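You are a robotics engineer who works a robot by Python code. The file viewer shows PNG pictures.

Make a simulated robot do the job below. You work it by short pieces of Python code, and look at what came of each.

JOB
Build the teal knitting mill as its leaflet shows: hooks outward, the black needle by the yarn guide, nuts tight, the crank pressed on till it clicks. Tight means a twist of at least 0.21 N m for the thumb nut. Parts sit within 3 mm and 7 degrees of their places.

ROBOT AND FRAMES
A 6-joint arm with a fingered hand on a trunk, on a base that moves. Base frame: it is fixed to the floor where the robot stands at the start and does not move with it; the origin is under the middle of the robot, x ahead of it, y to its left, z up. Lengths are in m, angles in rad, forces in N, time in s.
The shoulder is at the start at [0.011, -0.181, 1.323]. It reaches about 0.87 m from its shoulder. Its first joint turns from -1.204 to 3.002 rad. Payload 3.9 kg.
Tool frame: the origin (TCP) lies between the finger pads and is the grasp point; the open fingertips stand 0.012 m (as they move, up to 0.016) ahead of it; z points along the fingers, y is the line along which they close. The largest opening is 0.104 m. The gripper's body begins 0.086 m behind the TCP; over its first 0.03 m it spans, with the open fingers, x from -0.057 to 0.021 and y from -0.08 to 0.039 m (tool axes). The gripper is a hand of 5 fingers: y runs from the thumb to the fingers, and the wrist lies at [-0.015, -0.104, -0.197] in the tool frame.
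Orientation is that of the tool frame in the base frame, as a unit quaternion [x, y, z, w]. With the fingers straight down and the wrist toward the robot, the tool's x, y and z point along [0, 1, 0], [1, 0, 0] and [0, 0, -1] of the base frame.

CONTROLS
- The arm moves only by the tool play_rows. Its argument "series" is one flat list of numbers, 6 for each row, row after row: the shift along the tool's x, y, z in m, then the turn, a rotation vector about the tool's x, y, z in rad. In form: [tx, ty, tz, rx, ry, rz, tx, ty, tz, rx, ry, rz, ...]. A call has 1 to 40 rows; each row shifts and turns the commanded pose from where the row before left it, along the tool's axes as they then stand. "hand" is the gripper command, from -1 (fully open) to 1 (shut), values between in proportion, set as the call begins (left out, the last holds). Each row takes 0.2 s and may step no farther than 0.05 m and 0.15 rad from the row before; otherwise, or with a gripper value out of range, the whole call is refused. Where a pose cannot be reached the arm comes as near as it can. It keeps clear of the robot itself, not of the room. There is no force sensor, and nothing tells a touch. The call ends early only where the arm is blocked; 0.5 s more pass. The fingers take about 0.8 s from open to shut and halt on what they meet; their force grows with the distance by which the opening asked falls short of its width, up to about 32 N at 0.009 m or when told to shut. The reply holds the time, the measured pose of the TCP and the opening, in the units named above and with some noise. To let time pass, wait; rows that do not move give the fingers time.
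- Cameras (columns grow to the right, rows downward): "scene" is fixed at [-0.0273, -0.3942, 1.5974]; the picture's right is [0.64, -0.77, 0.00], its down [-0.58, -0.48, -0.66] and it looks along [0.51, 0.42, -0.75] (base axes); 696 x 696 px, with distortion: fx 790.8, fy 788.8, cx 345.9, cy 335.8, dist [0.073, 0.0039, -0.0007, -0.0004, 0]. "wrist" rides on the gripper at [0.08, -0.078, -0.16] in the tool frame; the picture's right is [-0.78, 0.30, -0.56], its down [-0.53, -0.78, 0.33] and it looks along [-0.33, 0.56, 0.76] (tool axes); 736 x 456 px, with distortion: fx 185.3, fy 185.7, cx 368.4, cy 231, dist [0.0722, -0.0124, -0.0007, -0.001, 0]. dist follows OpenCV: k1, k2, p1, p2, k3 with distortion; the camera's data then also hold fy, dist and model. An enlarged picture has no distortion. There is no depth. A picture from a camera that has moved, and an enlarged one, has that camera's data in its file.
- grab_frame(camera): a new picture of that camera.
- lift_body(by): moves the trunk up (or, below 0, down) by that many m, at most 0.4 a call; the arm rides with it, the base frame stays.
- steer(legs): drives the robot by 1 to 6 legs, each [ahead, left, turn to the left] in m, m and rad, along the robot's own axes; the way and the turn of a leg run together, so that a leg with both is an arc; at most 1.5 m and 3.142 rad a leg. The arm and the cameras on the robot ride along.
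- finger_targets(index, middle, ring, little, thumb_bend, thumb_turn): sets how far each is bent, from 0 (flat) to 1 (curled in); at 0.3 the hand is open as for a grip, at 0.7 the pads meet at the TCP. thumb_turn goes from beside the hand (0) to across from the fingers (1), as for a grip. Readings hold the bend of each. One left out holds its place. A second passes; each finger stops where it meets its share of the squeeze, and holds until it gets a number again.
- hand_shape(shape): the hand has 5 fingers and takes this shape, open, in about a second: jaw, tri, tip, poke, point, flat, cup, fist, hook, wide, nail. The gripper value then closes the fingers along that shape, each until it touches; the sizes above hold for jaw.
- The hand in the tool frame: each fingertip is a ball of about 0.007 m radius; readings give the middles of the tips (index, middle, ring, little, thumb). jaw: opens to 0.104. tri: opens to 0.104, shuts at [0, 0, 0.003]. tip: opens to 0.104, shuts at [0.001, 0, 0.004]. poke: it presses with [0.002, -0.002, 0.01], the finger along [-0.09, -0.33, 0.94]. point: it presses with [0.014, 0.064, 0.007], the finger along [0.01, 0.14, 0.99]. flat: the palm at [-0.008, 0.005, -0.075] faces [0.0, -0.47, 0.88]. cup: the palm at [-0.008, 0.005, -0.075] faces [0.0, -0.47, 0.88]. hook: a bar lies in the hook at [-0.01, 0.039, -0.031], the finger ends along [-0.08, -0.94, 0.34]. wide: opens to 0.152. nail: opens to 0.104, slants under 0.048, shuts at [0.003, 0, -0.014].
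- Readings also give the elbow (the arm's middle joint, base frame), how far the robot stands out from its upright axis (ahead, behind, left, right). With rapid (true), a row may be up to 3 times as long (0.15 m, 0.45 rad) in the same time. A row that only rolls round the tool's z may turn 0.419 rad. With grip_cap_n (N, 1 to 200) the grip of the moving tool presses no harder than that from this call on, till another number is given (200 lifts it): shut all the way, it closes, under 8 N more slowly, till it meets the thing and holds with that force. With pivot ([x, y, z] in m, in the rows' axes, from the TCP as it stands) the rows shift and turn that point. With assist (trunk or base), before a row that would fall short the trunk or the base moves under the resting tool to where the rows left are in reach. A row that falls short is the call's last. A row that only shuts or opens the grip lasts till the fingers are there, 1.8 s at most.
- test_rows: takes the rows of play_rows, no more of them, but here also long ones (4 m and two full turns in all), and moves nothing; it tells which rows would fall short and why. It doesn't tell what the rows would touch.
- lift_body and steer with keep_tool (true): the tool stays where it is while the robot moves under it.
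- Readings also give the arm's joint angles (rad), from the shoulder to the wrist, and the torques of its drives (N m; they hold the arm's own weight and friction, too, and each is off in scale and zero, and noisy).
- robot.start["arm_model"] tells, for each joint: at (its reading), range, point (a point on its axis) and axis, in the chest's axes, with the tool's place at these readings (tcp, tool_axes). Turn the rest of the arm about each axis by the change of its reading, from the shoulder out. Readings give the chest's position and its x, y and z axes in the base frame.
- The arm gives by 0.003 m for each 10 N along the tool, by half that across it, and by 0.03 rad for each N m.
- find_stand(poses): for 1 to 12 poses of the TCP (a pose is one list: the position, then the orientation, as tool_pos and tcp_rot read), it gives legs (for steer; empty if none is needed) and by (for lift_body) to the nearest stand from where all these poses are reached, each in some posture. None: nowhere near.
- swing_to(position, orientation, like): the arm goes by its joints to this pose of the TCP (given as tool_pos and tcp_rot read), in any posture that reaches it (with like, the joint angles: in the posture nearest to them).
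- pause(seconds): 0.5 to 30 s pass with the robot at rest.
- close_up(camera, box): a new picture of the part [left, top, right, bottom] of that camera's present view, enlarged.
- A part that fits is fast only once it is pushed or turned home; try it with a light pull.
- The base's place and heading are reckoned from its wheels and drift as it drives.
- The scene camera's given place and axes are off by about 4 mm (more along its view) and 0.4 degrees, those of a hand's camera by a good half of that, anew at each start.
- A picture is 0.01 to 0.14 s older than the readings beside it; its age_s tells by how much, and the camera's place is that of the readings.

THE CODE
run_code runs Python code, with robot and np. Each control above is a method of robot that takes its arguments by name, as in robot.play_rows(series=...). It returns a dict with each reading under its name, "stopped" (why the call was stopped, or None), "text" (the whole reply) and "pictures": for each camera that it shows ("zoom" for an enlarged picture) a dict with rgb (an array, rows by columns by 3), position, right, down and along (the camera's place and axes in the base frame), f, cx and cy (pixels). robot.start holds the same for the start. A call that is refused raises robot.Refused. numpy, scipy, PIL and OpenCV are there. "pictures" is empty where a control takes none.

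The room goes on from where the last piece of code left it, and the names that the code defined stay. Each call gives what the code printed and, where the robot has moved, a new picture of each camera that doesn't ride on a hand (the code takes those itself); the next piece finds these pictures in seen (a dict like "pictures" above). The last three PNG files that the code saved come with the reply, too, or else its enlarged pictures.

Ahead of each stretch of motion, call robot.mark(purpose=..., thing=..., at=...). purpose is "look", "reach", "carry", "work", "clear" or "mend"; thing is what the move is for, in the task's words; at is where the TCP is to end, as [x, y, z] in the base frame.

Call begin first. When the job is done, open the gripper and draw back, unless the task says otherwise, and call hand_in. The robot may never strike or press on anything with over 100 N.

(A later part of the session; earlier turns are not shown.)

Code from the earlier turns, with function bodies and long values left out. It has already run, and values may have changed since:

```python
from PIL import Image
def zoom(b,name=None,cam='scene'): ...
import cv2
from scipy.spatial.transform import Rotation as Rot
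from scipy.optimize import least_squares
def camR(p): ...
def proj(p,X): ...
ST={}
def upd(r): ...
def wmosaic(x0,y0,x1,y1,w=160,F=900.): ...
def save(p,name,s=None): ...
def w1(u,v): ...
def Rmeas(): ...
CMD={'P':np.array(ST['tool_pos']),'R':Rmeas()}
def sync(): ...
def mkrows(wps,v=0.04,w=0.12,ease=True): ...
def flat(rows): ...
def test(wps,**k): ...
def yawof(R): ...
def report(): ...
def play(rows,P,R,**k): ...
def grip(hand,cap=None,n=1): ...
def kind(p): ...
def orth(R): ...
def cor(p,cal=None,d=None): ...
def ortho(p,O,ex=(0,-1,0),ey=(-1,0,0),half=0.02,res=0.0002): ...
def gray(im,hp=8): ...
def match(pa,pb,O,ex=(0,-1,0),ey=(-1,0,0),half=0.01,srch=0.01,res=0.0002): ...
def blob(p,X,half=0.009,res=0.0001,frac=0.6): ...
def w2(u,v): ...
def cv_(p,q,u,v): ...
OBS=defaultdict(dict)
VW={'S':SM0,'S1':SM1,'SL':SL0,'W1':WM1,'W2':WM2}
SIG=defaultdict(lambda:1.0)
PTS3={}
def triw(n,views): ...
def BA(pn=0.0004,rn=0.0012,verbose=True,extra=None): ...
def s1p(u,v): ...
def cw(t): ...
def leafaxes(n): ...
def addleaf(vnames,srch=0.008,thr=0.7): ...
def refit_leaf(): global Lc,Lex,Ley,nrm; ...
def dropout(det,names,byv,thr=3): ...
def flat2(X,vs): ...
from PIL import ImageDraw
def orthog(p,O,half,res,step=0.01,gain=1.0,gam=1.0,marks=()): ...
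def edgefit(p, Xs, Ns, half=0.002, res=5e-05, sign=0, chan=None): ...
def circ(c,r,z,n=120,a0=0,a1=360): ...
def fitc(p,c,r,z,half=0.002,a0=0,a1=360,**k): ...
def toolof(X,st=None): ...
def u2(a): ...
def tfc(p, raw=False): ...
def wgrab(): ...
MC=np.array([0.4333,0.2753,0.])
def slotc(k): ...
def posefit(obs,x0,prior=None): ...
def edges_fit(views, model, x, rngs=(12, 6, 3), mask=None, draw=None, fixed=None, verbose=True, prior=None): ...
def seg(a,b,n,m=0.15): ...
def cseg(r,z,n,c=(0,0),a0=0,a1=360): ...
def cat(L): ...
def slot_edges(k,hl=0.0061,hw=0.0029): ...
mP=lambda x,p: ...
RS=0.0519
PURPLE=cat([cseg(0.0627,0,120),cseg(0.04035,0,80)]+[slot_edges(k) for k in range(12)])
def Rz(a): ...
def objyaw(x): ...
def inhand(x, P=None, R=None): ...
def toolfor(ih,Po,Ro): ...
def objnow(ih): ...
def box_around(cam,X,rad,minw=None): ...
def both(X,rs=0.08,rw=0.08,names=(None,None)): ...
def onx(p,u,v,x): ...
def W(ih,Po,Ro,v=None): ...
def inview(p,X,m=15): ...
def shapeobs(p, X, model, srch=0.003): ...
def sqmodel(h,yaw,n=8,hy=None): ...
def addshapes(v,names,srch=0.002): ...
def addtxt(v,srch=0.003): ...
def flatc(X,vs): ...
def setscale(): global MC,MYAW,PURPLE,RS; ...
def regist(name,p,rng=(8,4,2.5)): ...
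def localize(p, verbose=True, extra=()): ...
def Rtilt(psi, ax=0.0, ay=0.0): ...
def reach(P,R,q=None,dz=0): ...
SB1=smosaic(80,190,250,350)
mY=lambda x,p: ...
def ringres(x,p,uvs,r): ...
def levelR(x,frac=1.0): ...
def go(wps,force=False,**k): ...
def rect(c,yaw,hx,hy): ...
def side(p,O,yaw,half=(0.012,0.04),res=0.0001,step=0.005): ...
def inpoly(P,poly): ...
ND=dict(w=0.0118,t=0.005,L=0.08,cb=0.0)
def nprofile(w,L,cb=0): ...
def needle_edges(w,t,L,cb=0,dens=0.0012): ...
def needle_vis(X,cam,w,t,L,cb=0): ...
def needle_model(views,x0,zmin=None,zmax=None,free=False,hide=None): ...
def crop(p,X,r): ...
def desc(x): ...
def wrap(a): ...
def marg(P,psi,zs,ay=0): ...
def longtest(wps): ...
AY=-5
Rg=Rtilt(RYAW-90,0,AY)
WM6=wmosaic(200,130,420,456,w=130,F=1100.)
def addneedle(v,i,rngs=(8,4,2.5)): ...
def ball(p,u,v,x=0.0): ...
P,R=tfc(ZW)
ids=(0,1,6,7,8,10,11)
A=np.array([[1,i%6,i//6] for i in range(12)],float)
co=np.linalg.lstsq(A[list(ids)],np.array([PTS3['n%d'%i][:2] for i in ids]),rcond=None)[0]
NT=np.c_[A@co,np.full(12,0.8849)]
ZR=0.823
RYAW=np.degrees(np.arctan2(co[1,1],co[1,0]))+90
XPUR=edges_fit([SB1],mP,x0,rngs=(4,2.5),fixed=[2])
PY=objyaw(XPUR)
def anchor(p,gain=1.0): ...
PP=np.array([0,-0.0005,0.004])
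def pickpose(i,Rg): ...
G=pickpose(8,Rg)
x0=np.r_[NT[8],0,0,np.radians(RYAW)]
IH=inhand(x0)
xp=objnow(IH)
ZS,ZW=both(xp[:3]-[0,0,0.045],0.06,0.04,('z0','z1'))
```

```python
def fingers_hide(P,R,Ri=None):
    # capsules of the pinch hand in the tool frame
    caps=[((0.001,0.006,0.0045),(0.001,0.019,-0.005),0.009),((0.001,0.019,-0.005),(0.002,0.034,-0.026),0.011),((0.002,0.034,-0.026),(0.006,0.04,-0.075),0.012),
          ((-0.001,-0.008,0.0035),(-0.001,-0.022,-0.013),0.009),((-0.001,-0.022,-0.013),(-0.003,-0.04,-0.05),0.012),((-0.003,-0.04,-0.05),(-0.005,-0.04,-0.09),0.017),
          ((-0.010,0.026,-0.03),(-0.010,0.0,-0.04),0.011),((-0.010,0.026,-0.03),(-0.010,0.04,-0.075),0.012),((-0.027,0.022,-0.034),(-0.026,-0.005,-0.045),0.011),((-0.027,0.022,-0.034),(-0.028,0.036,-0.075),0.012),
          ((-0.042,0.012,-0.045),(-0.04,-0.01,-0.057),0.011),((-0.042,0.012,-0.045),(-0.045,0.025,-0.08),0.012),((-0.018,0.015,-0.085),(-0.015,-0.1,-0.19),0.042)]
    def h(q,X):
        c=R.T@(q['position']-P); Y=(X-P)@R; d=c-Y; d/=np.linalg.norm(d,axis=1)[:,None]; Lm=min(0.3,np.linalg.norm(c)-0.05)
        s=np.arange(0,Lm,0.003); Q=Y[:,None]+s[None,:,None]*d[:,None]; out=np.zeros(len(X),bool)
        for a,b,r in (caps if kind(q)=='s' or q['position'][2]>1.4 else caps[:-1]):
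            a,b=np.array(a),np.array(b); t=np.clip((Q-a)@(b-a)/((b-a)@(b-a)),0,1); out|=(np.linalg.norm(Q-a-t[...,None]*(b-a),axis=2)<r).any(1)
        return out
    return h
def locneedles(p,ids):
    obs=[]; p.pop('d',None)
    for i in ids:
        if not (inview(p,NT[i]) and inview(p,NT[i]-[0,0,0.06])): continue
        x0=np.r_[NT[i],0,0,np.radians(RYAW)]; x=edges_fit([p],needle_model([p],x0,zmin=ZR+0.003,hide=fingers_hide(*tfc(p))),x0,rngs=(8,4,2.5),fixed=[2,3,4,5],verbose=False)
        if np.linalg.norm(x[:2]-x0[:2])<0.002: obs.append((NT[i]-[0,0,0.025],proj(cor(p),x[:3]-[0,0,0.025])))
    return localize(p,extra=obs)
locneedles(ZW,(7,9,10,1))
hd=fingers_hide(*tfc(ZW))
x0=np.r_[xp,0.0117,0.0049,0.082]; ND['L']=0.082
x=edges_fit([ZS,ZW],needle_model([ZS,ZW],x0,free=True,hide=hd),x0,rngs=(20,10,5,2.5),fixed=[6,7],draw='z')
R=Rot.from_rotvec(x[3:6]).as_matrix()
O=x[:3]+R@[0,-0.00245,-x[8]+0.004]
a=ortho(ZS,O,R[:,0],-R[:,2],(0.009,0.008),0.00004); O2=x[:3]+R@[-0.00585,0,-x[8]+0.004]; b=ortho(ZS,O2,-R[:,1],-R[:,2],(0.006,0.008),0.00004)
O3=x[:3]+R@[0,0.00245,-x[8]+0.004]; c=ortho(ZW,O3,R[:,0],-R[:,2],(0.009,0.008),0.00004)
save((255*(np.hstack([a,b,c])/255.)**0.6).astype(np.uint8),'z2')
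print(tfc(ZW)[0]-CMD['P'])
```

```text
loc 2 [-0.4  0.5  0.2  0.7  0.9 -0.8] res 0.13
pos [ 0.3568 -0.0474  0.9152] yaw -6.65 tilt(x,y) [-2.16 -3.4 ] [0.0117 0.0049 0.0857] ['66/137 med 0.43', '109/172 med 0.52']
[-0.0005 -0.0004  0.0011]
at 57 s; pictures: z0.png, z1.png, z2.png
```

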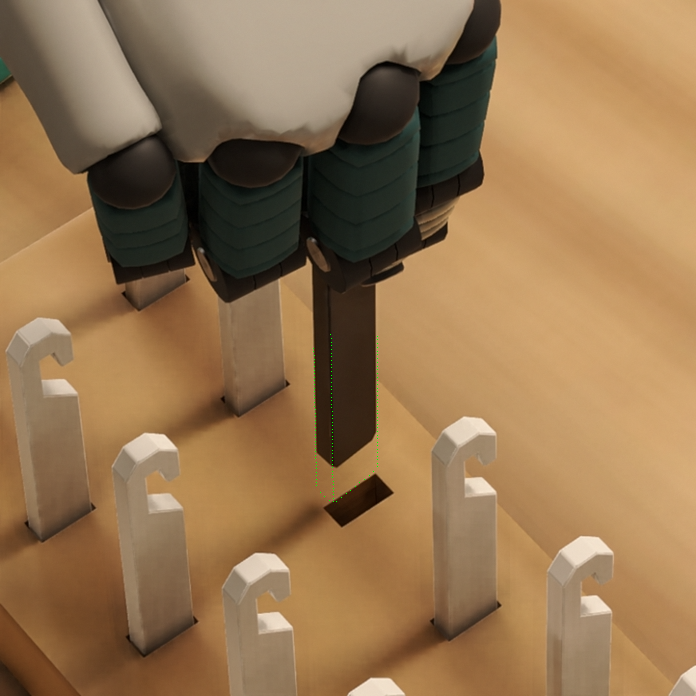

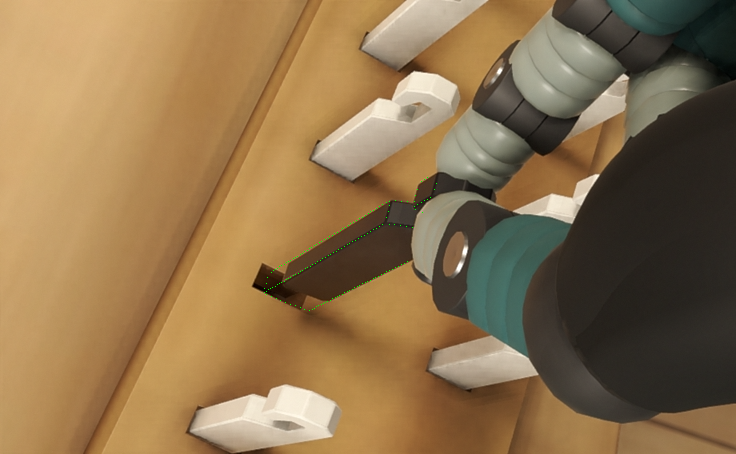

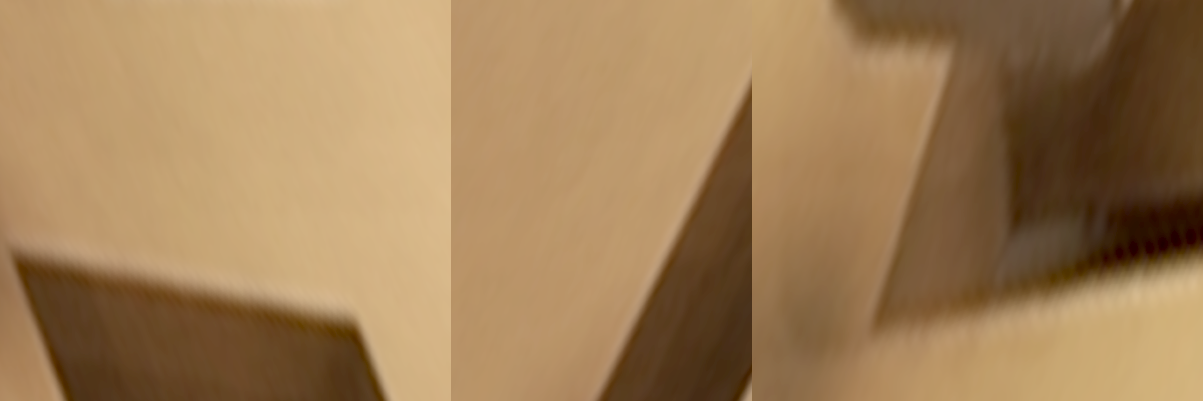

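```python
_hd=fingers_hide(*tfc(ZW))
hd=lambda q,X: _hd(q,X) if q['position'][2]<1.4 else X[:,2]>X[:,2].min()+0.045
x0=np.r_[xp[:3]+[-0.001,-0.001,0.001],0,0,np.radians(RYAW),0.0117,0.0049,0.077]; ND['L']=0.077
x0[3:5]=np.radians([2.5,-1.5])
x=edges_fit([ZS,ZW],needle_model([ZS,ZW],x0,free=True,hide=hd),x0,rngs=(10,5,2.5),fixed=[2,5,6,7])
x=edges_fit([ZS,ZW],needle_model([ZS,ZW],x,free=True,hide=hd),x,rngs=(4,2.5),fixed=[6,7],draw='z')
R=Rot.from_rotvec(x[3:6]).as_matrix()
O=x[:3]+R@[0,-0.00245,-x[8]+0.004]
a=ortho(ZS,O,R[:,0],-R[:,2],(0.009,0.008),0.00004); O2=x[:3]+R@[-0.00585,0,-x[8]+0.004]; b=ortho(ZS,O2,-R[:,1],-R[:,2],(0.006,0.008),0.00004)
O3=x[:3]+R@[0,0.00245,-x[8]+0.004]; c=ortho(ZW,O3,R[:,0],-R[:,2],(0.009,0.008),0.00004)
save((255*(np.hstack([a,b,c])/255.)**0.6).astype(np.uint8),'z2')
```

```text
pos [ 0.359  -0.0451  0.9199] yaw -11.43 tilt(x,y) [-0.75 -1.63] [0.0117 0.0049 0.078 ] ['72/129 med 0.11', '74/163 med 1.06']
pos [ 0.3568 -0.0473  0.9161] yaw -5.74 tilt(x,y) [-2.46 -3.67] [0.0117 0.0049 0.0748] ['76/129 med 0.34', '107/156 med 0.47']
at 57 s; pictures: z0.png, z1.png, z2.png
```

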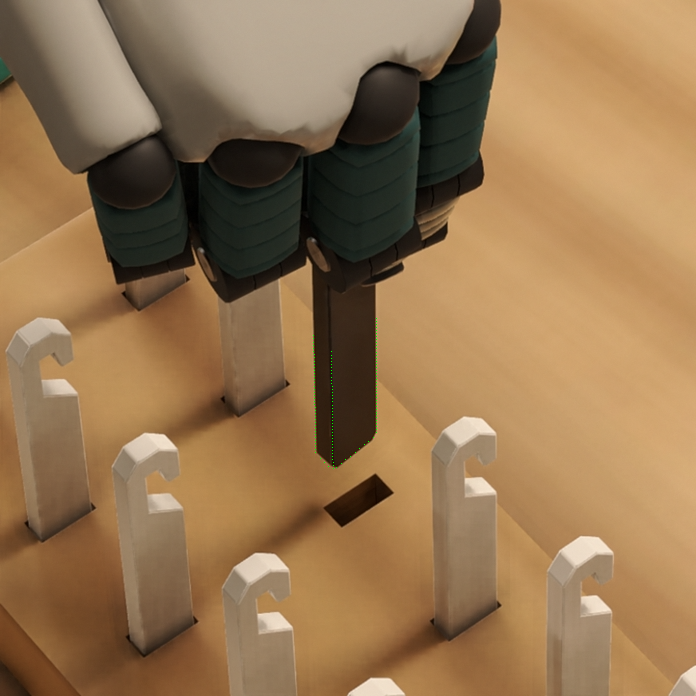

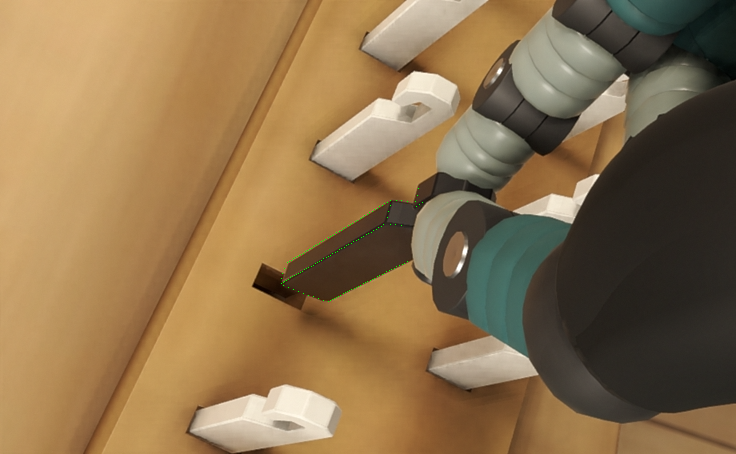

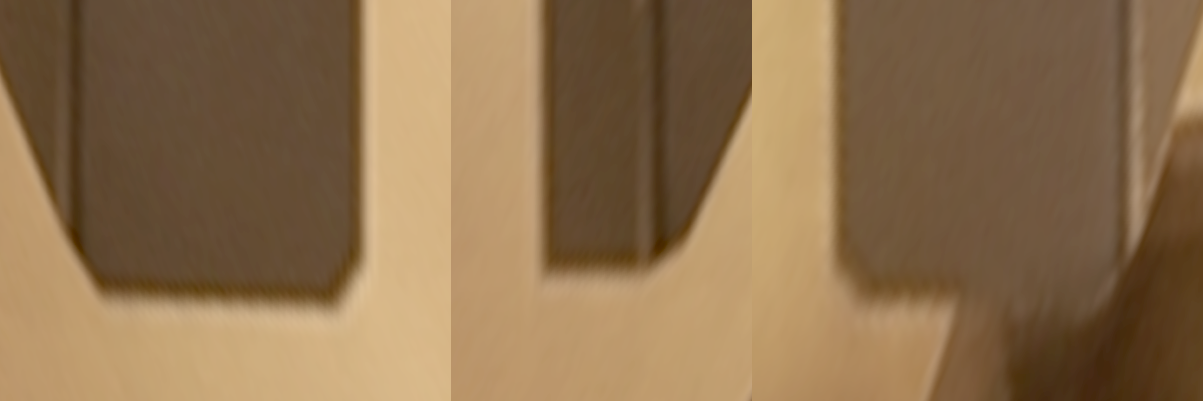

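```python
ND.update(L=0.078,cb=0.0012)
x=x[:6]; x[2]=0.919; x[:2]+=[0.0016,0.0016]; 
x=np.r_[x[:3],Rot.from_matrix(Rot.from_rotvec(np.radians([2.6,-1.3,0])).as_matrix()@Rz(-7)).as_rotvec()]
x=edges_fit([ZS,ZW],needle_model([ZS,ZW],x,hide=hd),x,rngs=(6,4,2.5),draw='z')
def tip(x): return x[:3]+Rot.from_rotvec(x[3:6]).as_matrix()@[0,0,-ND['L']]
print(tip(x))
P,R=tfc(ZW); ih=inhand(x,P,R); print('in hand',ih[0],np.degrees(Rot.from_matrix(ih[1]@(Rtilt(-90,0,AY).T).T).as_rotvec()))
TH=wrap(PY+180+30*np.arange(12)); SLP=np.array([XPUR[:3]+RS*u2(a) for a in TH]); print(SLP[0],TH[0])
IH=inhand(x)
def Wt(ih,tp,yaw,v=None): return W(ih,np.array(tp)+[0,0,ND['L']],Rz(yaw),v)
wps=[Wt(IH,[0.395,-0.04,0.85],-2,0.025),Wt(IH,[0.44,0.02,0.885],35),Wt(IH,[0.43,0.15,0.892],110),Wt(IH,SLP[0]+[0.005,-0.02,0.026],170),Wt(IH,SLP[0]+[0,0,0.018],TH[0],0.015),Wt(IH,SLP[0]+[0,0,0.006],TH[0],0.008)]
print(test(wps,w=0.14)); print(longtest([w[:2] for w in wps]+[Wt(IH,SLP[0]+[0,0,-0.044],TH[0])]))
```

```text
pos [ 0.3587 -0.0458  0.9192] yaw -5.01 tilt(x,y) [-0.98 -2.43] [] ['99/125 med 0.34', '112/154 med 0.45']
[ 0.36   -0.0425  0.8413]
in hand [0.0002 0.0006 0.0005] [ 2.9763  0.519  -6.3134]
[0.3817 0.2785 0.8653] 176.922604386319
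(30, 'every row is in reach\nfingertips at the last pose, as now bent (base frame): [[0.379, 0.283, 0.946], [0.392, 0.27, 1.007], [0.408, 0.265, 1.013], [0.42, 0.261, 1.016], [0.378, 0.269, 0.946]]')
every row is in reach
at 57 s; pictures: scene, z0.png, z1.png
```

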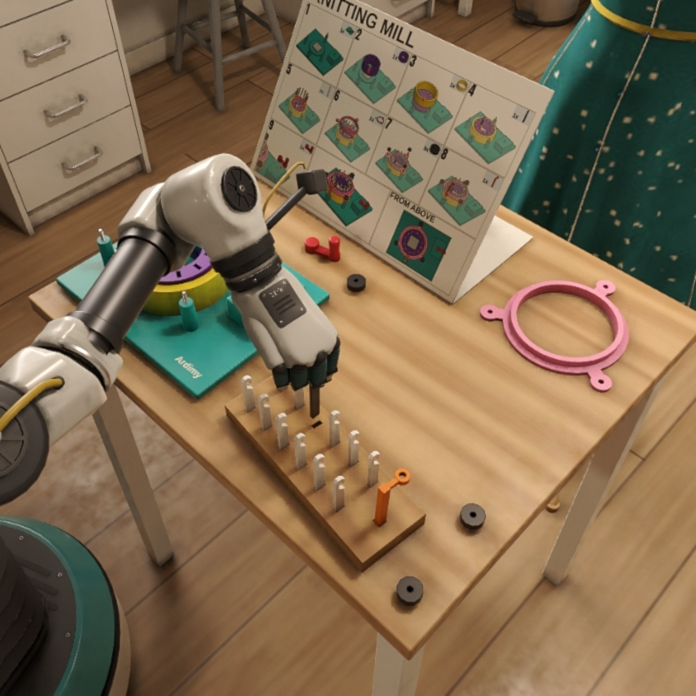

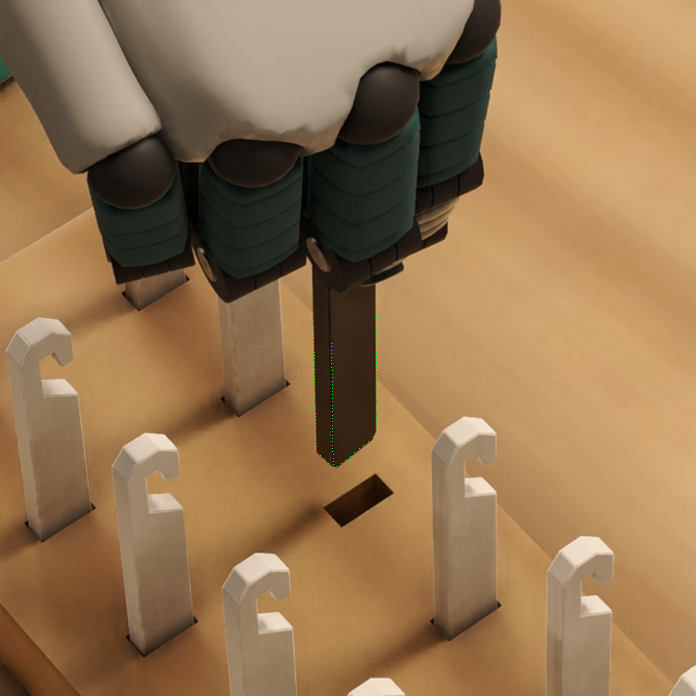

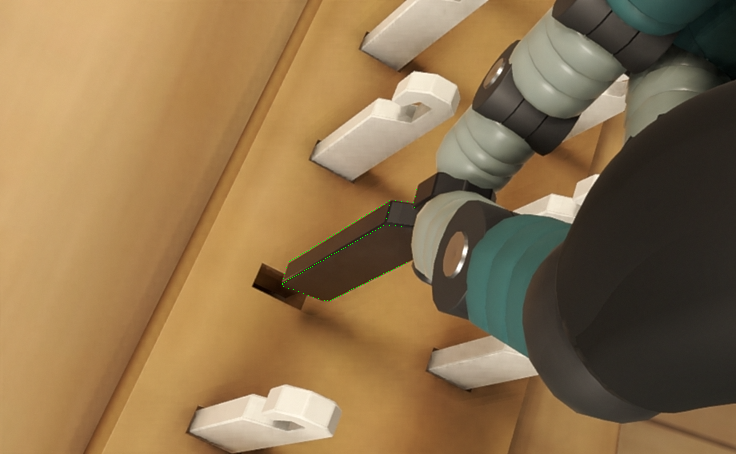

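```python
go(wps,w=0.14,tail=1)
print(ST['fingertips'],ST['joint angles'])
xp=objnow(IH)
ZS=zoom(box_around('scene',tip(xp)+[0,0,0.02],0.05),'z0'); ZW=zoom(box_around('wrist',tip(xp)+[0.02,0,0.01],0.075),'z1','wrist')
```

```text
t 63.1 pos [0.3799, 0.2767, 0.9501] dP mm [-1.4 -0.7  1.5] dR deg [ 0.05  0.06 -0.06] yaw 80.5 w 0.0018 stop None chest z 1.3219
[[0.0013, 0.0059, 0.0045], [-0.0095, -0.0019, -0.0578], [-0.0251, -0.0037, -0.0654], [-0.0368, -0.0059, -0.0702], [0.0003, -0.0082, 0.0015]] [0.19, 0.595, 0.0, 1.911, 1.246, -1.623, -0.754]
at 63 s; pictures: scene, z0.png, z1.png
```

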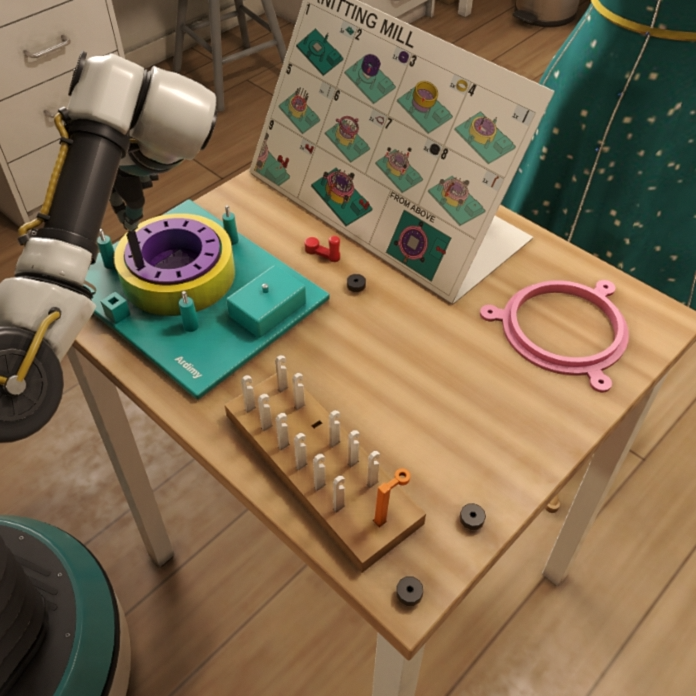

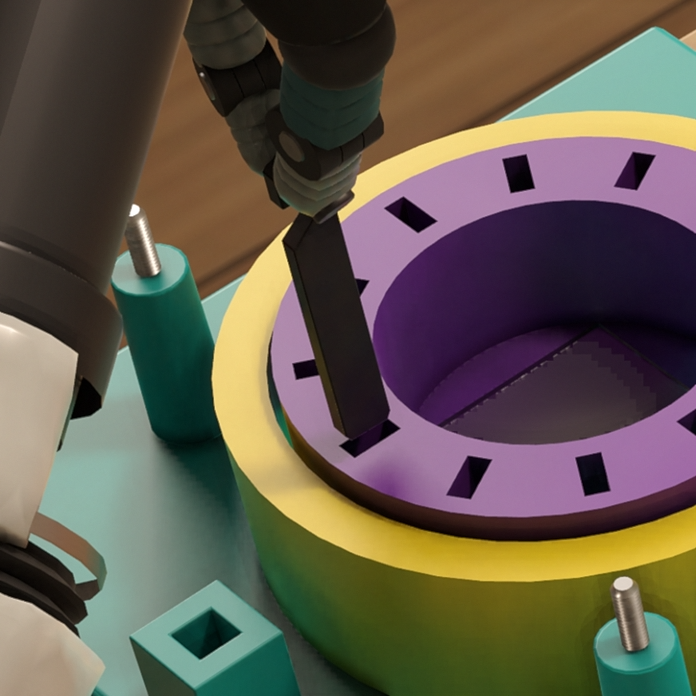

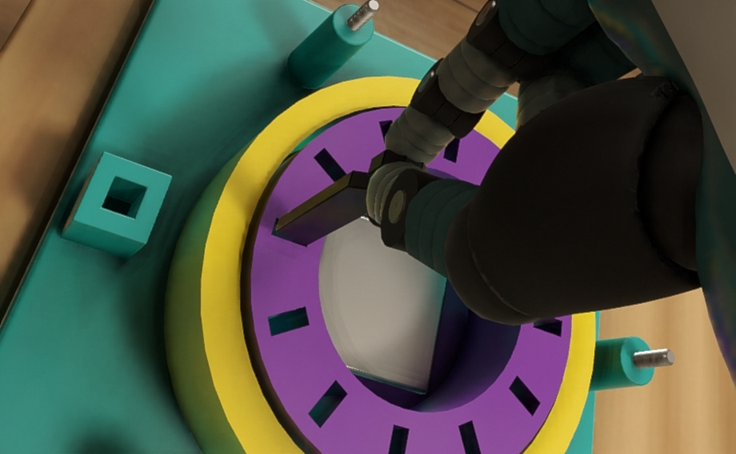

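```python
def hide_for(p,tipz=None):
    _h=fingers_hide(*tfc(p))
    return lambda q,X: _h(q,X) if q['position'][2]<1.4 else X[:,2]>X[:,2].min()+0.05
def locpurple(p,verbose=True):
    p.pop('d',None); h=fingers_hide(*tfc(p)); R0=Rot.from_rotvec(XPUR[3:6]).as_matrix()
    X,T=PURPLE; v=~h(cor(p),XPUR[:3]+X@R0.T); M=(X[v],T[v])
    x=edges_fit([p],lambda x,q:M,XPUR,rngs=(7,4),fixed=[2,3,4],verbose=False); x=edges_fit([p],lambda x,q:M,x,rngs=(2.5,2),verbose=False)
    R=Rot.from_rotvec(x[3:6]).as_matrix(); obs=[]
    for k in range(12):
        Xw=XPUR[:3]+R0@slotc(k)
        if inview(p,Xw) and not h(cor(p),Xw[None])[0]: obs.append((Xw,proj(cor(p),x[:3]+R@slotc(k))))
    return localize(p,verbose,extra=obs)
def slotoff(x,k):
    R=Rot.from_rotvec(x[3:6]).as_matrix(); Rs=Rz(TH[k]); d=Rs.T@(tip(x)-SLP[k])*1e3; n=Rs.T@R[:,2]
    return 'tip off (radial,tang,z) mm %s  lean (radial,tang) deg %s  yaw err %.2f'%(d.round(2),np.degrees(n[:2]).round(2),wrap(objyaw(x)-TH[k]))
def meas(xp,k,rngs=(12,6,3,2),zmin=None,draw='z',views=None):
    global ZS,ZW,ZWw
    if views is None:
        tp=tip(xp); c=np.r_[tp[:2],max(tp[2],SLP[k][2])]
        ZS=zoom(box_around('scene',c+[0,0,0.02],0.05)); ZWw=zoom(box_around('wrist',XPUR[:3],0.095),None,'wrist'); locpurple(ZWw)
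        ZW=zoom(box_around('wrist',c+[0,0,0.015],0.03),None,'wrist'); ZW['d']=ZWw['d']; ZW['st']=dict(ST)
    P,R=tfc(ZW); x0=xp.copy(); x0[:3]+=P-CMD['P']
    hd=hide_for(ZW); vs=[ZS,ZW]
    x=edges_fit(vs,needle_model(vs,x0,hide=hd,zmin=zmin),x0,rngs=rngs[:2],fixed=[2,5],verbose=False)
    x=edges_fit(vs,needle_model(vs,x,hide=hd,zmin=zmin),x,rngs=rngs[2:],draw=draw)
    ih=inhand(x,P,R); print(slotoff(x,k),'| top in hand',(ih[0]*1e3).round(1),'| tool-cmd',((P-CMD['P'])*1e3).round(1))
    return x
x=meas(xp,0)
```

```text
loc 13 [ 1.1  0.   0.2  1.4 -1.9 -1.1] res 1.06
pos [0.3744 0.2709 0.9504] yaw 173.27 tilt(x,y) [-2.96 -3.75] [] ['119/139 med 0.35', '76/191 med 0.74']
tip off (radial,tang,z) mm [3.11 2.65 7.36]  lean (radial,tang) deg [2.76 3.91]  yaw err -3.65 | top in hand [ 5.7 -7.7 -2.1] | tool-cmd [-0.1  0.2 -0.5]
at 63 s; pictures: z0.png, z1.png
```

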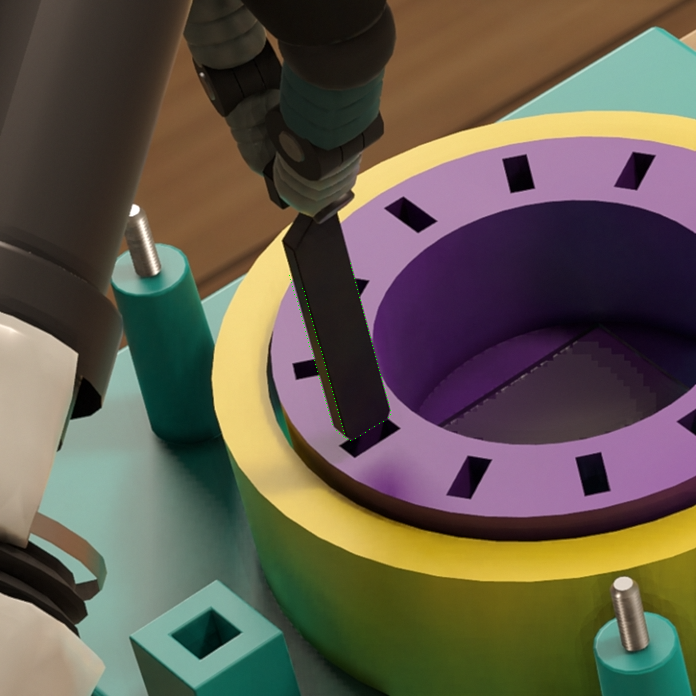

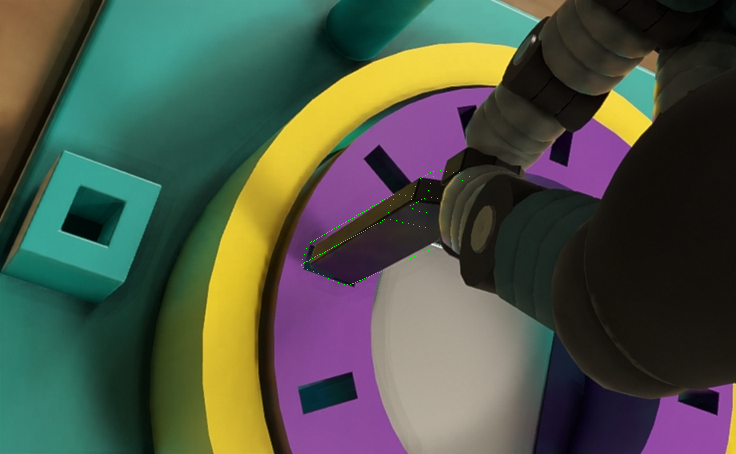

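```python
from scipy.ndimage import gaussian_filter1d
def edges_fit(views,model,x,rngs=(12,6,3),mask=None,draw=None,fixed=None,verbose=True,prior=None,ret=False):
    x=np.array(x,float); views=[cor(p) for p in views]; free=[i for i in range(len(x)) if not fixed or i not in fixed]
    F=[np.sqrt(p['rgb'].astype(np.float32)+5) for p in views]
    def world(x,p):
        X,T=model(x,p); R=Rot.from_rotvec(x[3:6]).as_matrix(); return x[:3]+X@R.T,T@R.T
    act=[i for i,p in enumerate(views) if len(model(x,p)[0])>1]
    for rg in rngs:
        data={}
        for i in act:
            p=views[i]; X,T=world(x,p); uv=np.atleast_2d(proj(p,X)); t=np.atleast_2d(proj(p,X+1e-4*T))-uv; t/=np.linalg.norm(t,axis=1)[:,None]+1e-12; n=np.c_[t[:,1],-t[:,0]]
            s=np.arange(-rg-3,rg+3.01,0.25); H,Wd=p['rgb'].shape[:2]; im=0
            for o in (-1,0,1):
                Q=(uv[:,None]+o*t[:,None]+s[None,:,None]*n[:,None]).astype(np.float32); im=im+cv2.remap(F[i],Q[...,0],Q[...,1],cv2.INTER_LINEAR)/3
            g0=np.linalg.norm(gaussian_filter1d(im,3.5,axis=1,order=1,mode='nearest'),axis=2)*4; g=g0*np.exp(-0.5*(s/(1.2*rg))**2); g[:,np.abs(s)>rg]=0
            k=g.argmax(1); m=g.max(1); ok=(m>0.12)&(np.abs(s[k])<rg-0.2)&(uv[:,0]>rg+3)&(uv[:,0]<Wd-rg-4)&(uv[:,1]>rg+3)&(uv[:,1]<H-rg-4)
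            if mask: ok&=mask(p,X,uv)
            data[i]=(uv+s[k][:,None]*n,n,ok,np.clip(m/0.5,0.3,1))
        fs=max(0.5,rg/6)
        def f(y):
            xx=x.copy(); xx[free]=y; o=np.concatenate([(((np.atleast_2d(proj(views[i],world(xx,views[i])[0]))-d[0])*d[1]).sum(1)*d[3])[d[2]] for i,d in data.items()])
            o=np.sign(o)*np.sqrt(np.log1p((o/fs)**2))*0.5
            return np.r_[o,prior(xx)] if prior else o
        sol=least_squares(f,x[free],x_scale=np.array([.001]*3+[.02]*3+[.001]*(len(x)-6))[free],max_nfev=40); x[free]=sol.x
    info=[]; fr=[]
    for i,d in data.items():
        e=((np.atleast_2d(proj(views[i],world(x,views[i])[0]))-d[0])*d[1]).sum(1)[d[2]]; info.append('%d/%d med %.2f'%((np.abs(e)<1).sum(),len(d[2]),np.median(np.abs(e)) if len(e) else -1)); fr.append((np.abs(e)<1).sum()/len(d[2]))
    if verbose: print(desc(x),x[6:],info)
    if draw:
        for i in act:
            p=views[i]; I=Image.fromarray(p['rgb'].copy()); dr=ImageDraw.Draw(I)
            for u,v in np.atleast_2d(proj(p,world(x,p)[0])): dr.point([u,v],fill=(0,255,0))
            I.save('%s%d.png'%(draw,i))
    return (x,fr) if ret else x
def edgescore(views,model,xs):
    out=np.zeros(len(xs))
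    for p in views:
        p=cor(p); im=cv2.GaussianBlur(np.sqrt(p['rgb'].astype(np.float32)+5),(0,0),1.3); gu=cv2.Sobel(im,cv2.CV_32F,1,0)/8; gv=cv2.Sobel(im,cv2.CV_32F,0,1)/8
        X,T=model(xs[0],p)
        if len(X)<2: continue
        R=Rot.from_rotvec(xs[:,3:6]).as_matrix(); Xw=xs[:,None,:3]+np.einsum('nij,mj->nmi',R,X); Tw=np.einsum('nij,mj->nmi',R,T)
        uv=proj(p,Xw.reshape(-1,3)); t=proj(p,(Xw+1e-4*Tw).reshape(-1,3))-uv; t/=np.linalg.norm(t,axis=1)[:,None]+1e-12
        uv=uv.reshape(len(xs),-1,2).astype(np.float32); t=t.reshape(len(xs),-1,2)
        a=cv2.remap(gu,uv[...,0],uv[...,1],cv2.INTER_LINEAR); b=cv2.remap(gv,uv[...,0],uv[...,1],cv2.INTER_LINEAR)
        out+=np.sqrt(np.minimum(np.linalg.norm(a*t[...,1:2]-b*t[...,0:1],axis=2),1.0)).sum(1)
    return out
HEAD=np.array([0,0,-0.004])
def needlefit(vs,P,R,ihp,zmin=None,draw='z',span=5.0,sig=(0.0007,0.0004,0.0007),verbose=True):
    # ihp: prior pose of the needle in the true tool frame; the head stays at the pinch
    Rn=R@ihp[1]; H0=P+R@(ihp[0]+ihp[1]@HEAD); hd=hide_for(vs[-1])
    def mk(H,Rn): return np.r_[H-Rn@HEAD,Rot.from_matrix(Rn).as_rotvec()]
    x0=mk(H0,Rn); m=needle_model(vs,x0,hide=hd,zmin=zmin)
    g=np.radians(np.arange(-span,span+0.01,0.25)); ab=np.array([(a,b,0) for a in g for b in g]); Rs=Rot.from_rotvec(ab).as_matrix()@Rn
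    xs=np.c_[H0-Rs@HEAD,Rot.from_matrix(Rs).as_rotvec()]; x1=xs[edgescore(vs,m,xs).argmax()]
    def prior(x):
        Rx=Rot.from_rotvec(x[3:6]).as_matrix(); d=R.T@(x[:3]+Rx@HEAD-H0); e=Rot.from_matrix(Rx@Rn.T).as_rotvec()
        return np.r_[d/np.array(sig),e[2]/np.radians(4)]
    x=edges_fit(vs,needle_model(vs,x1,hide=hd,zmin=zmin),x1,rngs=(5,3),prior=prior,verbose=False)
    return edges_fit(vs,needle_model(vs,x,hide=hd,zmin=zmin),x,rngs=(2.5,2),prior=prior,draw=draw,verbose=verbose,ret=True)
IHT=ih   # needle in the true tool frame
def meas(k,zmin=None,new=True,draw='z',span=5.0,sig=(0.0007,0.0004,0.0007)):
    global ZS,ZW,ZWw,IHT,IH,XN,FR
    if new:
        tp=tip(objnow(IHT)); c=np.r_[tp[:2],max(tp[2],SLP[k][2])]
        ZS=zoom(box_around('scene',c+[0,0,0.02],0.05)); ZWw=zoom(box_around('wrist',XPUR[:3],0.095),None,'wrist'); locpurple(ZWw)
        ZW=zoom(box_around('wrist',c+[0,0,0.015],0.03),None,'wrist'); ZW['d']=ZWw['d']; ZW['st']=dict(ST)
    P,R=tfc(ZW); x,FR=needlefit([ZS,ZW],P,R,IHT,zmin,draw,span,sig); XN=x
    ih=inhand(x,P,R); print(slotoff(x,k),'| top in hand',(ih[0]*1e3).round(1),'| tool-cmd',((P-CMD['P'])*1e3).round(1))
    IH=inhand(x); return ih
print(IHT[0])
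ih2=meas(0,new=False)
```

```text
[0.0002 0.0006 0.0005]
pos [0.3801 0.2788 0.9485] yaw 175.46 tilt(x,y) [2.73 4.12] [] ['98/139 med 0.48', '83/168 med 0.27']
tip off (radial,tang,z) mm [5.04 5.55 5.48]  lean (radial,tang) deg [-2.5  -4.26]  yaw err -1.46 | top in hand [ 1.3  1.  -0.2] | tool-cmd [-0.1  0.2 -0.5]
at 63 s; pictures: z0.png, z1.png
```

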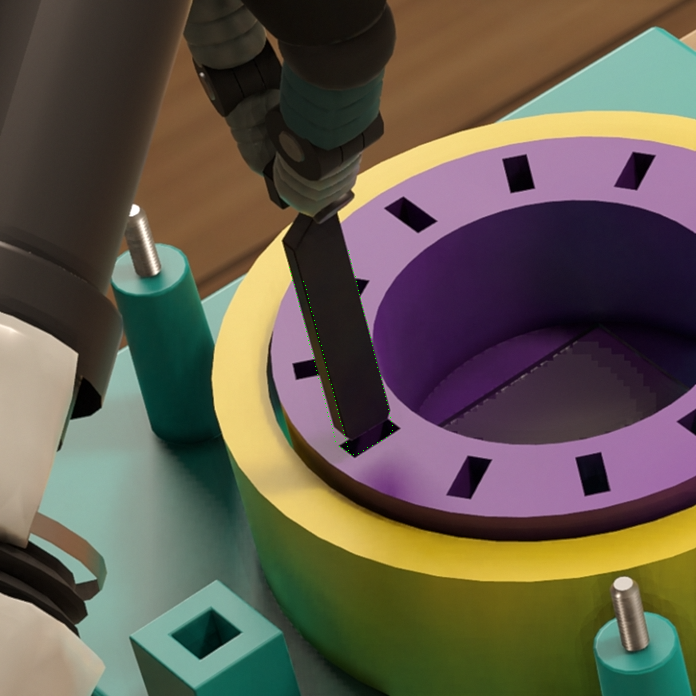

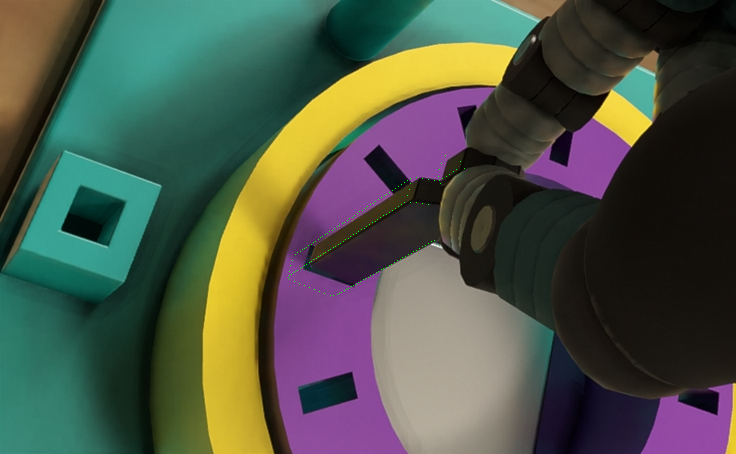

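```python
def static_mask(p,th=7):
    q=cor(p); m=np.zeros(p['rgb'].shape[:2],np.uint8); R0=Rot.from_rotvec(XPUR[3:6]).as_matrix()
    for k in range(12):
        uv=proj(q,rect(SLP[k],TH[k],0.0062,0.0029)); cv2.polylines(m,[np.round(uv*16).astype(np.int32)],False,1,th,cv2.LINE_8,4)
    for r,z in ((0.0629,0),(0.0405,0),(0.0663,-0.0053),(0.0783,-0.0053)):
        uv=proj(q,XPUR[:3]+cseg(r,z,90)[0]); cv2.polylines(m,[np.round(uv*16).astype(np.int32)],True,1,th-2,cv2.LINE_8,4)
    return m.astype(np.float32)
import inspect
def edges_fit(views,model,x,rngs=(12,6,3),mask=None,draw=None,fixed=None,verbose=True,prior=None,ret=False):
    x=np.array(x,float); views=[cor(p) for p in views]; free=[i for i in range(len(x)) if not fixed or i not in fixed]
    F=[np.sqrt(p['rgb'].astype(np.float32)+5) for p in views]
    def world(x,p):
        X,T=model(x,p); R=Rot.from_rotvec(x[3:6]).as_matrix(); return x[:3]+X@R.T,T@R.T
    act=[i for i,p in enumerate(views) if len(model(x,p)[0])>1]
    for rg in rngs:
        data={}
        for i in act:
            p=views[i]; X,T=world(x,p); uv=np.atleast_2d(proj(p,X)); t=np.atleast_2d(proj(p,X+1e-4*T))-uv; t/=np.linalg.norm(t,axis=1)[:,None]+1e-12; n=np.c_[t[:,1],-t[:,0]]
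            s=np.arange(-rg-3,rg+3.01,0.25); H,Wd=p['rgb'].shape[:2]; im=0
            for o in (-1,1,0):
                Q=(uv[:,None]+o*t[:,None]+s[None,:,None]*n[:,None]).astype(np.float32); im=im+cv2.remap(F[i],Q[...,0],Q[...,1],cv2.INTER_LINEAR)/3
            g0=np.linalg.norm(gaussian_filter1d(im,3.5,axis=1,order=1,mode='nearest'),axis=2)*4; g=g0*np.exp(-0.5*(s/(1.2*rg))**2); g[:,np.abs(s)>rg]=0
            k=g.argmax(1); m=g.max(1); ok=(m>0.12)&(np.abs(s[k])<rg-0.2)&(uv[:,0]>rg+3)&(uv[:,0]<Wd-rg-4)&(uv[:,1]>rg+3)&(uv[:,1]<H-rg-4)
            if 'smask' in p: ok&=cv2.remap(p['smask'],Q[...,0],Q[...,1],cv2.INTER_NEAREST)[np.arange(len(k)),k]<0.5
            if mask: ok&=mask(p,X,uv)
            data[i]=(uv+s[k][:,None]*n,n,ok,np.clip(m/0.5,0.3,1))
        fs=max(0.5,rg/6)
        def f(y):
            xx=x.copy(); xx[free]=y; o=np.concatenate([(((np.atleast_2d(proj(views[i],world(xx,views[i])[0]))-d[0])*d[1]).sum(1)*d[3])[d[2]] for i,d in data.items()])
            o=np.sign(o)*np.sqrt(np.log1p((o/fs)**2))*0.5
            return np.r_[o,prior(xx)] if prior else o
        sol=least_squares(f,x[free],x_scale=np.array([.001]*3+[.02]*3+[.001]*(len(x)-6))[free],max_nfev=40); x[free]=sol.x
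    info=[]; fr=[]
    for i,d in data.items():
        e=((np.atleast_2d(proj(views[i],world(x,views[i])[0]))-d[0])*d[1]).sum(1)[d[2]]; info.append('%d/%d med %.2f'%((np.abs(e)<1).sum(),len(d[2]),np.median(np.abs(e)) if len(e) else -1)); fr.append((np.abs(e)<1).sum()/len(d[2]))
    if verbose: print(desc(x),x[6:],info)
    if draw:
        for i in act:
            p=views[i]; uv=np.atleast_2d(proj(p,world(x,p)[0])); sc_=1; o=np.zeros(2); I=Image.fromarray(p['rgb'].copy())
            if 'smask' in p:
                lo=np.maximum(uv.min(0)-60,0).astype(int); hi=np.minimum(uv.max(0)+60,p['rgb'].shape[1::-1]).astype(int); sc_=2; o=lo
                if (hi>lo).all(): I=Image.fromarray((255*(p['rgb'][lo[1]:hi[1],lo[0]:hi[0]]/255.)**0.75).astype(np.uint8)).resize(tuple((hi-lo)*2),Image.BICUBIC)
            dr=ImageDraw.Draw(I)
            for u,v in (uv-o+0.5)*sc_: dr.point([u,v],fill=(0,255,0))
            I.save('%s%d.png'%(draw,i))
    return (x,fr) if ret else x
def edgescore(views,model,xs):
    out=np.zeros(len(xs))
    for p in views:
        p=cor(p); im=cv2.GaussianBlur(np.sqrt(p['rgb'].astype(np.float32)+5),(0,0),1.3); gu=cv2.Sobel(im,cv2.CV_32F,1,0)/8; gv=cv2.Sobel(im,cv2.CV_32F,0,1)/8
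        X,T=model(xs[0],p)
        if len(X)<2: continue
        R=Rot.from_rotvec(xs[:,3:6]).as_matrix(); Xw=xs[:,None,:3]+np.einsum('nij,mj->nmi',R,X); Tw=np.einsum('nij,mj->nmi',R,T)
        uv=proj(p,Xw.reshape(-1,3)); t=proj(p,(Xw+1e-4*Tw).reshape(-1,3))-uv; t/=np.linalg.norm(t,axis=1)[:,None]+1e-12
        uv=uv.reshape(len(xs),-1,2).astype(np.float32); t=t.reshape(len(xs),-1,2)
        a=cv2.remap(gu,uv[...,0],uv[...,1],cv2.INTER_LINEAR); b=cv2.remap(gv,uv[...,0],uv[...,1],cv2.INTER_LINEAR)
        sc_=np.sqrt(np.minimum(np.linalg.norm(a*t[...,1:2]-b*t[...,0:1],axis=2),1.0))
        if 'smask' in p: sc_=np.where(cv2.remap(p['smask'],uv[...,0],uv[...,1],cv2.INTER_NEAREST)>0.5,np.minimum(sc_,0.45),sc_)
        out+=(sc_*np.where(X[:,2]<-ND['L']+0.0015,3.,1.)).sum(1)
    return out
def needlefit(vs,P,R,ihp,zmin=None,draw='z',span=5.0,sig=(0.0007,0.0004,0.0007),verbose=True):
    Rn=R@ihp[1]; H0=P+R@(ihp[0]+ihp[1]@HEAD); hd=hide_for(vs[-1]); vs=[dict(p,smask=static_mask(p)) for p in vs]
    def mk(H,Rn): return np.r_[H-Rn@HEAD,Rot.from_matrix(Rn).as_rotvec()]
    x0=mk(H0,Rn); m=needle_model(vs,x0,hide=hd,zmin=zmin)
    g=np.radians(np.arange(-span,span+0.01,0.3)); ab=np.array([(a,b,0) for a in g for b in g]); Rs=Rot.from_rotvec(ab).as_matrix()@Rn
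    rv=Rot.from_matrix(Rs).as_rotvec(); best=(-1,None)
    for dx in (-0.0012,0,0.0012):
        for dy in (-0.0007,0,0.0007):
            xs=np.c_[H0+R@[dx,dy,0]-Rs@HEAD,rv]; s=edgescore(vs,m,xs); k=s.argmax()
            if s[k]>best[0]: best=(s[k],xs[k])
    x1=best[1]
    def prior(x):
        Rx=Rot.from_rotvec(x[3:6]).as_matrix(); d=R.T@(x[:3]+Rx@HEAD-H0); e=Rot.from_matrix(Rx@Rn.T).as_rotvec()
        return np.r_[d/np.array(sig),e[2]/np.radians(4)]
    x=edges_fit(vs,needle_model(vs,x1,hide=hd,zmin=zmin),x1,rngs=(4,3),prior=prior,verbose=False)
    return edges_fit(vs,needle_model(vs,x,hide=hd,zmin=zmin),x,rngs=(2.5,2),prior=prior,draw=draw,verbose=verbose,ret=True)
ih2=meas(0,new=False)
```

```text
pos [0.3801 0.2788 0.9485] yaw 175.22 tilt(x,y) [2.75 4.12] [] ['69/139 med 0.50', '69/168 med 0.29']
tip off (radial,tang,z) mm [5.04 5.57 5.45]  lean (radial,tang) deg [-2.53 -4.26]  yaw err -1.70 | top in hand [ 1.2  1.  -0.2] | tool-cmd [-0.1  0.2 -0.5]
at 63 s; pictures: z0.png, z1.png
```

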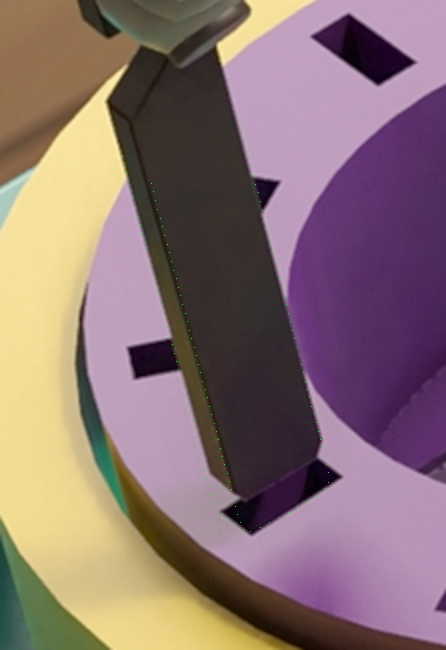

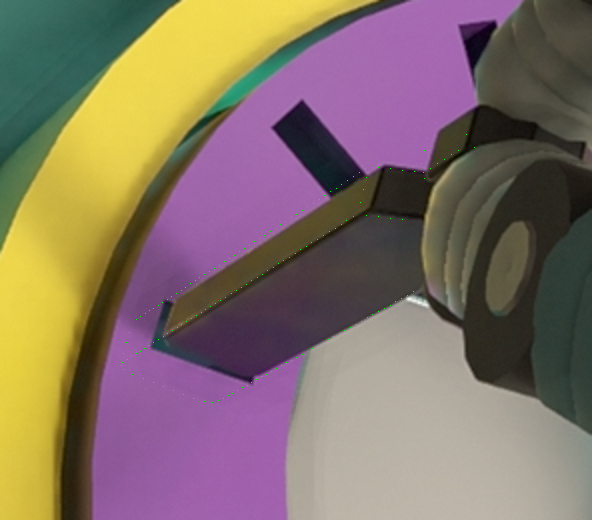

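```python
h=ND['w']/2; t2=ND['t']/2; L=ND['L']
obs=[(ZS,[h,t2,-0.023],(296,249)),(ZS,[h,-t2,-0.023],(283,241)),(ZS,[h-0.0012,t2,-L],(350,439)),(ZS,[-h,t2,-L+0.0012],(389,411)),(ZS,[h,-t2,-L+0.0012],(333,426)),
     (ZW,[h,-t2,-0.023],(420,179)),(ZW,[h,t2,-0.023],(413,201)),(ZW,[h,t2,-L+0.0012],(309,264)),(ZW,[-h,t2,-L+0.0012],(355,285))]
obs=[(p,np.array(X),uv) for p,X,uv in obs]
xm,e=posefit(obs,objnow(IHT)); print(desc(xm),e,slotoff(xm,0))
P,R=tfc(ZW); print(inhand(xm,P,R)[0]*1e3)
for p,X,uv in obs: print(proj(cor(p),xm[:3]+Rot.from_rotvec(xm[3:]).as_matrix()@X)-uv)
x0=objnow(IHT); x0[:3]+=P-CMD['P']
print('prior pose',slotoff(x0,0))
for p,X,uv in obs: print(proj(cor(p),x0[:3]+Rot.from_rotvec(x0[3:]).as_matrix()@X)-uv)
```

```text
pos [0.3797 0.2771 0.9507] yaw 174.70 tilt(x,y) [0.79 0.58] 2.148670728081052 tip off (radial,tang,z) mm [2.94 2.34 7.43]  lean (radial,tang) deg [-0.76 -0.62]  yaw err -2.22
[ 1.5379 -0.6845 -2.4746]
[1.7537 0.018 ]
[ 1.2156 -2.9029]
[ 1.9023 -1.0496]
[ 1.5651 -0.2026]
[ 0.1807 -0.3249]
[-0.8701 -2.6612]
[-1.0418 -0.0273]
[-5.9114 -0.2507]
[-3.9627 -1.7714]
prior pose tip off (radial,tang,z) mm [0.46 0.02 4.45]  lean (radial,tang) deg [0.12 0.12]  yaw err 0.16
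[7.3968 3.9718]
[6.0442 1.3126]
[ 8.0346 -1.5831]
[ 6.1503 -2.0101]
[ 5.7057 -0.3145]
[ 1.1844 -2.2768]
[1.9833 0.424 ]
[ 2.5667 -2.6513]
[ 4.472 -6.73 ]
at 63 s; pictures: none, as the robot has not moved
```

```python
print(ZS['age_s'],ZW['age_s'])
xq=edges_fit([ZS],mP,XPUR,rngs=(4,2.5),fixed=[2,3,4])
ZS_old,ZW_old=ZS,ZW
upd(robot.pause(seconds=0.5)); report()
ih2=meas(0,span=2.0)
print(ZS['age_s'],ZW['age_s'],ZW['position']-ZW_old['position'],np.degrees(Rot.from_matrix(orth(camR(ZW)).T@orth(camR(ZW_old))).as_rotvec()))
d=np.abs(ZS['rgb'].astype(int)-ZS_old['rgb']); save(np.clip(d*4,0,255).astype(np.uint8),'z2')
```

```text
0.118 0.034
pos [0.4326 0.2758 0.8653] yaw -3.11 tilt(x,y) [-0.05  0.01] [] ['249/416 med 0.25']
t 63.6 pos [0.38, 0.2766, 0.9497] dP mm [-1.3 -0.8  1.1] dR deg [ 0.04  0.07 -0.18] yaw 80.4 w 0.0018 stop None chest z 1.3219
loc 13 [ 1.1  0.   0.2  1.4 -2.  -1.2] res 1.07
pos [0.3802 0.2787 0.9481] yaw 175.11 tilt(x,y) [2.58 3.94] [] ['69/139 med 0.46', '72/168 med 0.32']
tip off (radial,tang,z) mm [4.75 5.4  5.11]  lean (radial,tang) deg [-2.37 -4.07]  yaw err -1.82 | top in hand [ 1.2  1.  -0.3] | tool-cmd [-0.1  0.1 -0.9]
0.095 0.045 [-0.0001  0.     -0.0004] [-0.0163 -0.0226 -0.0307]
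at 64 s; pictures: scene, z0.png, z1.png, z2.png
```

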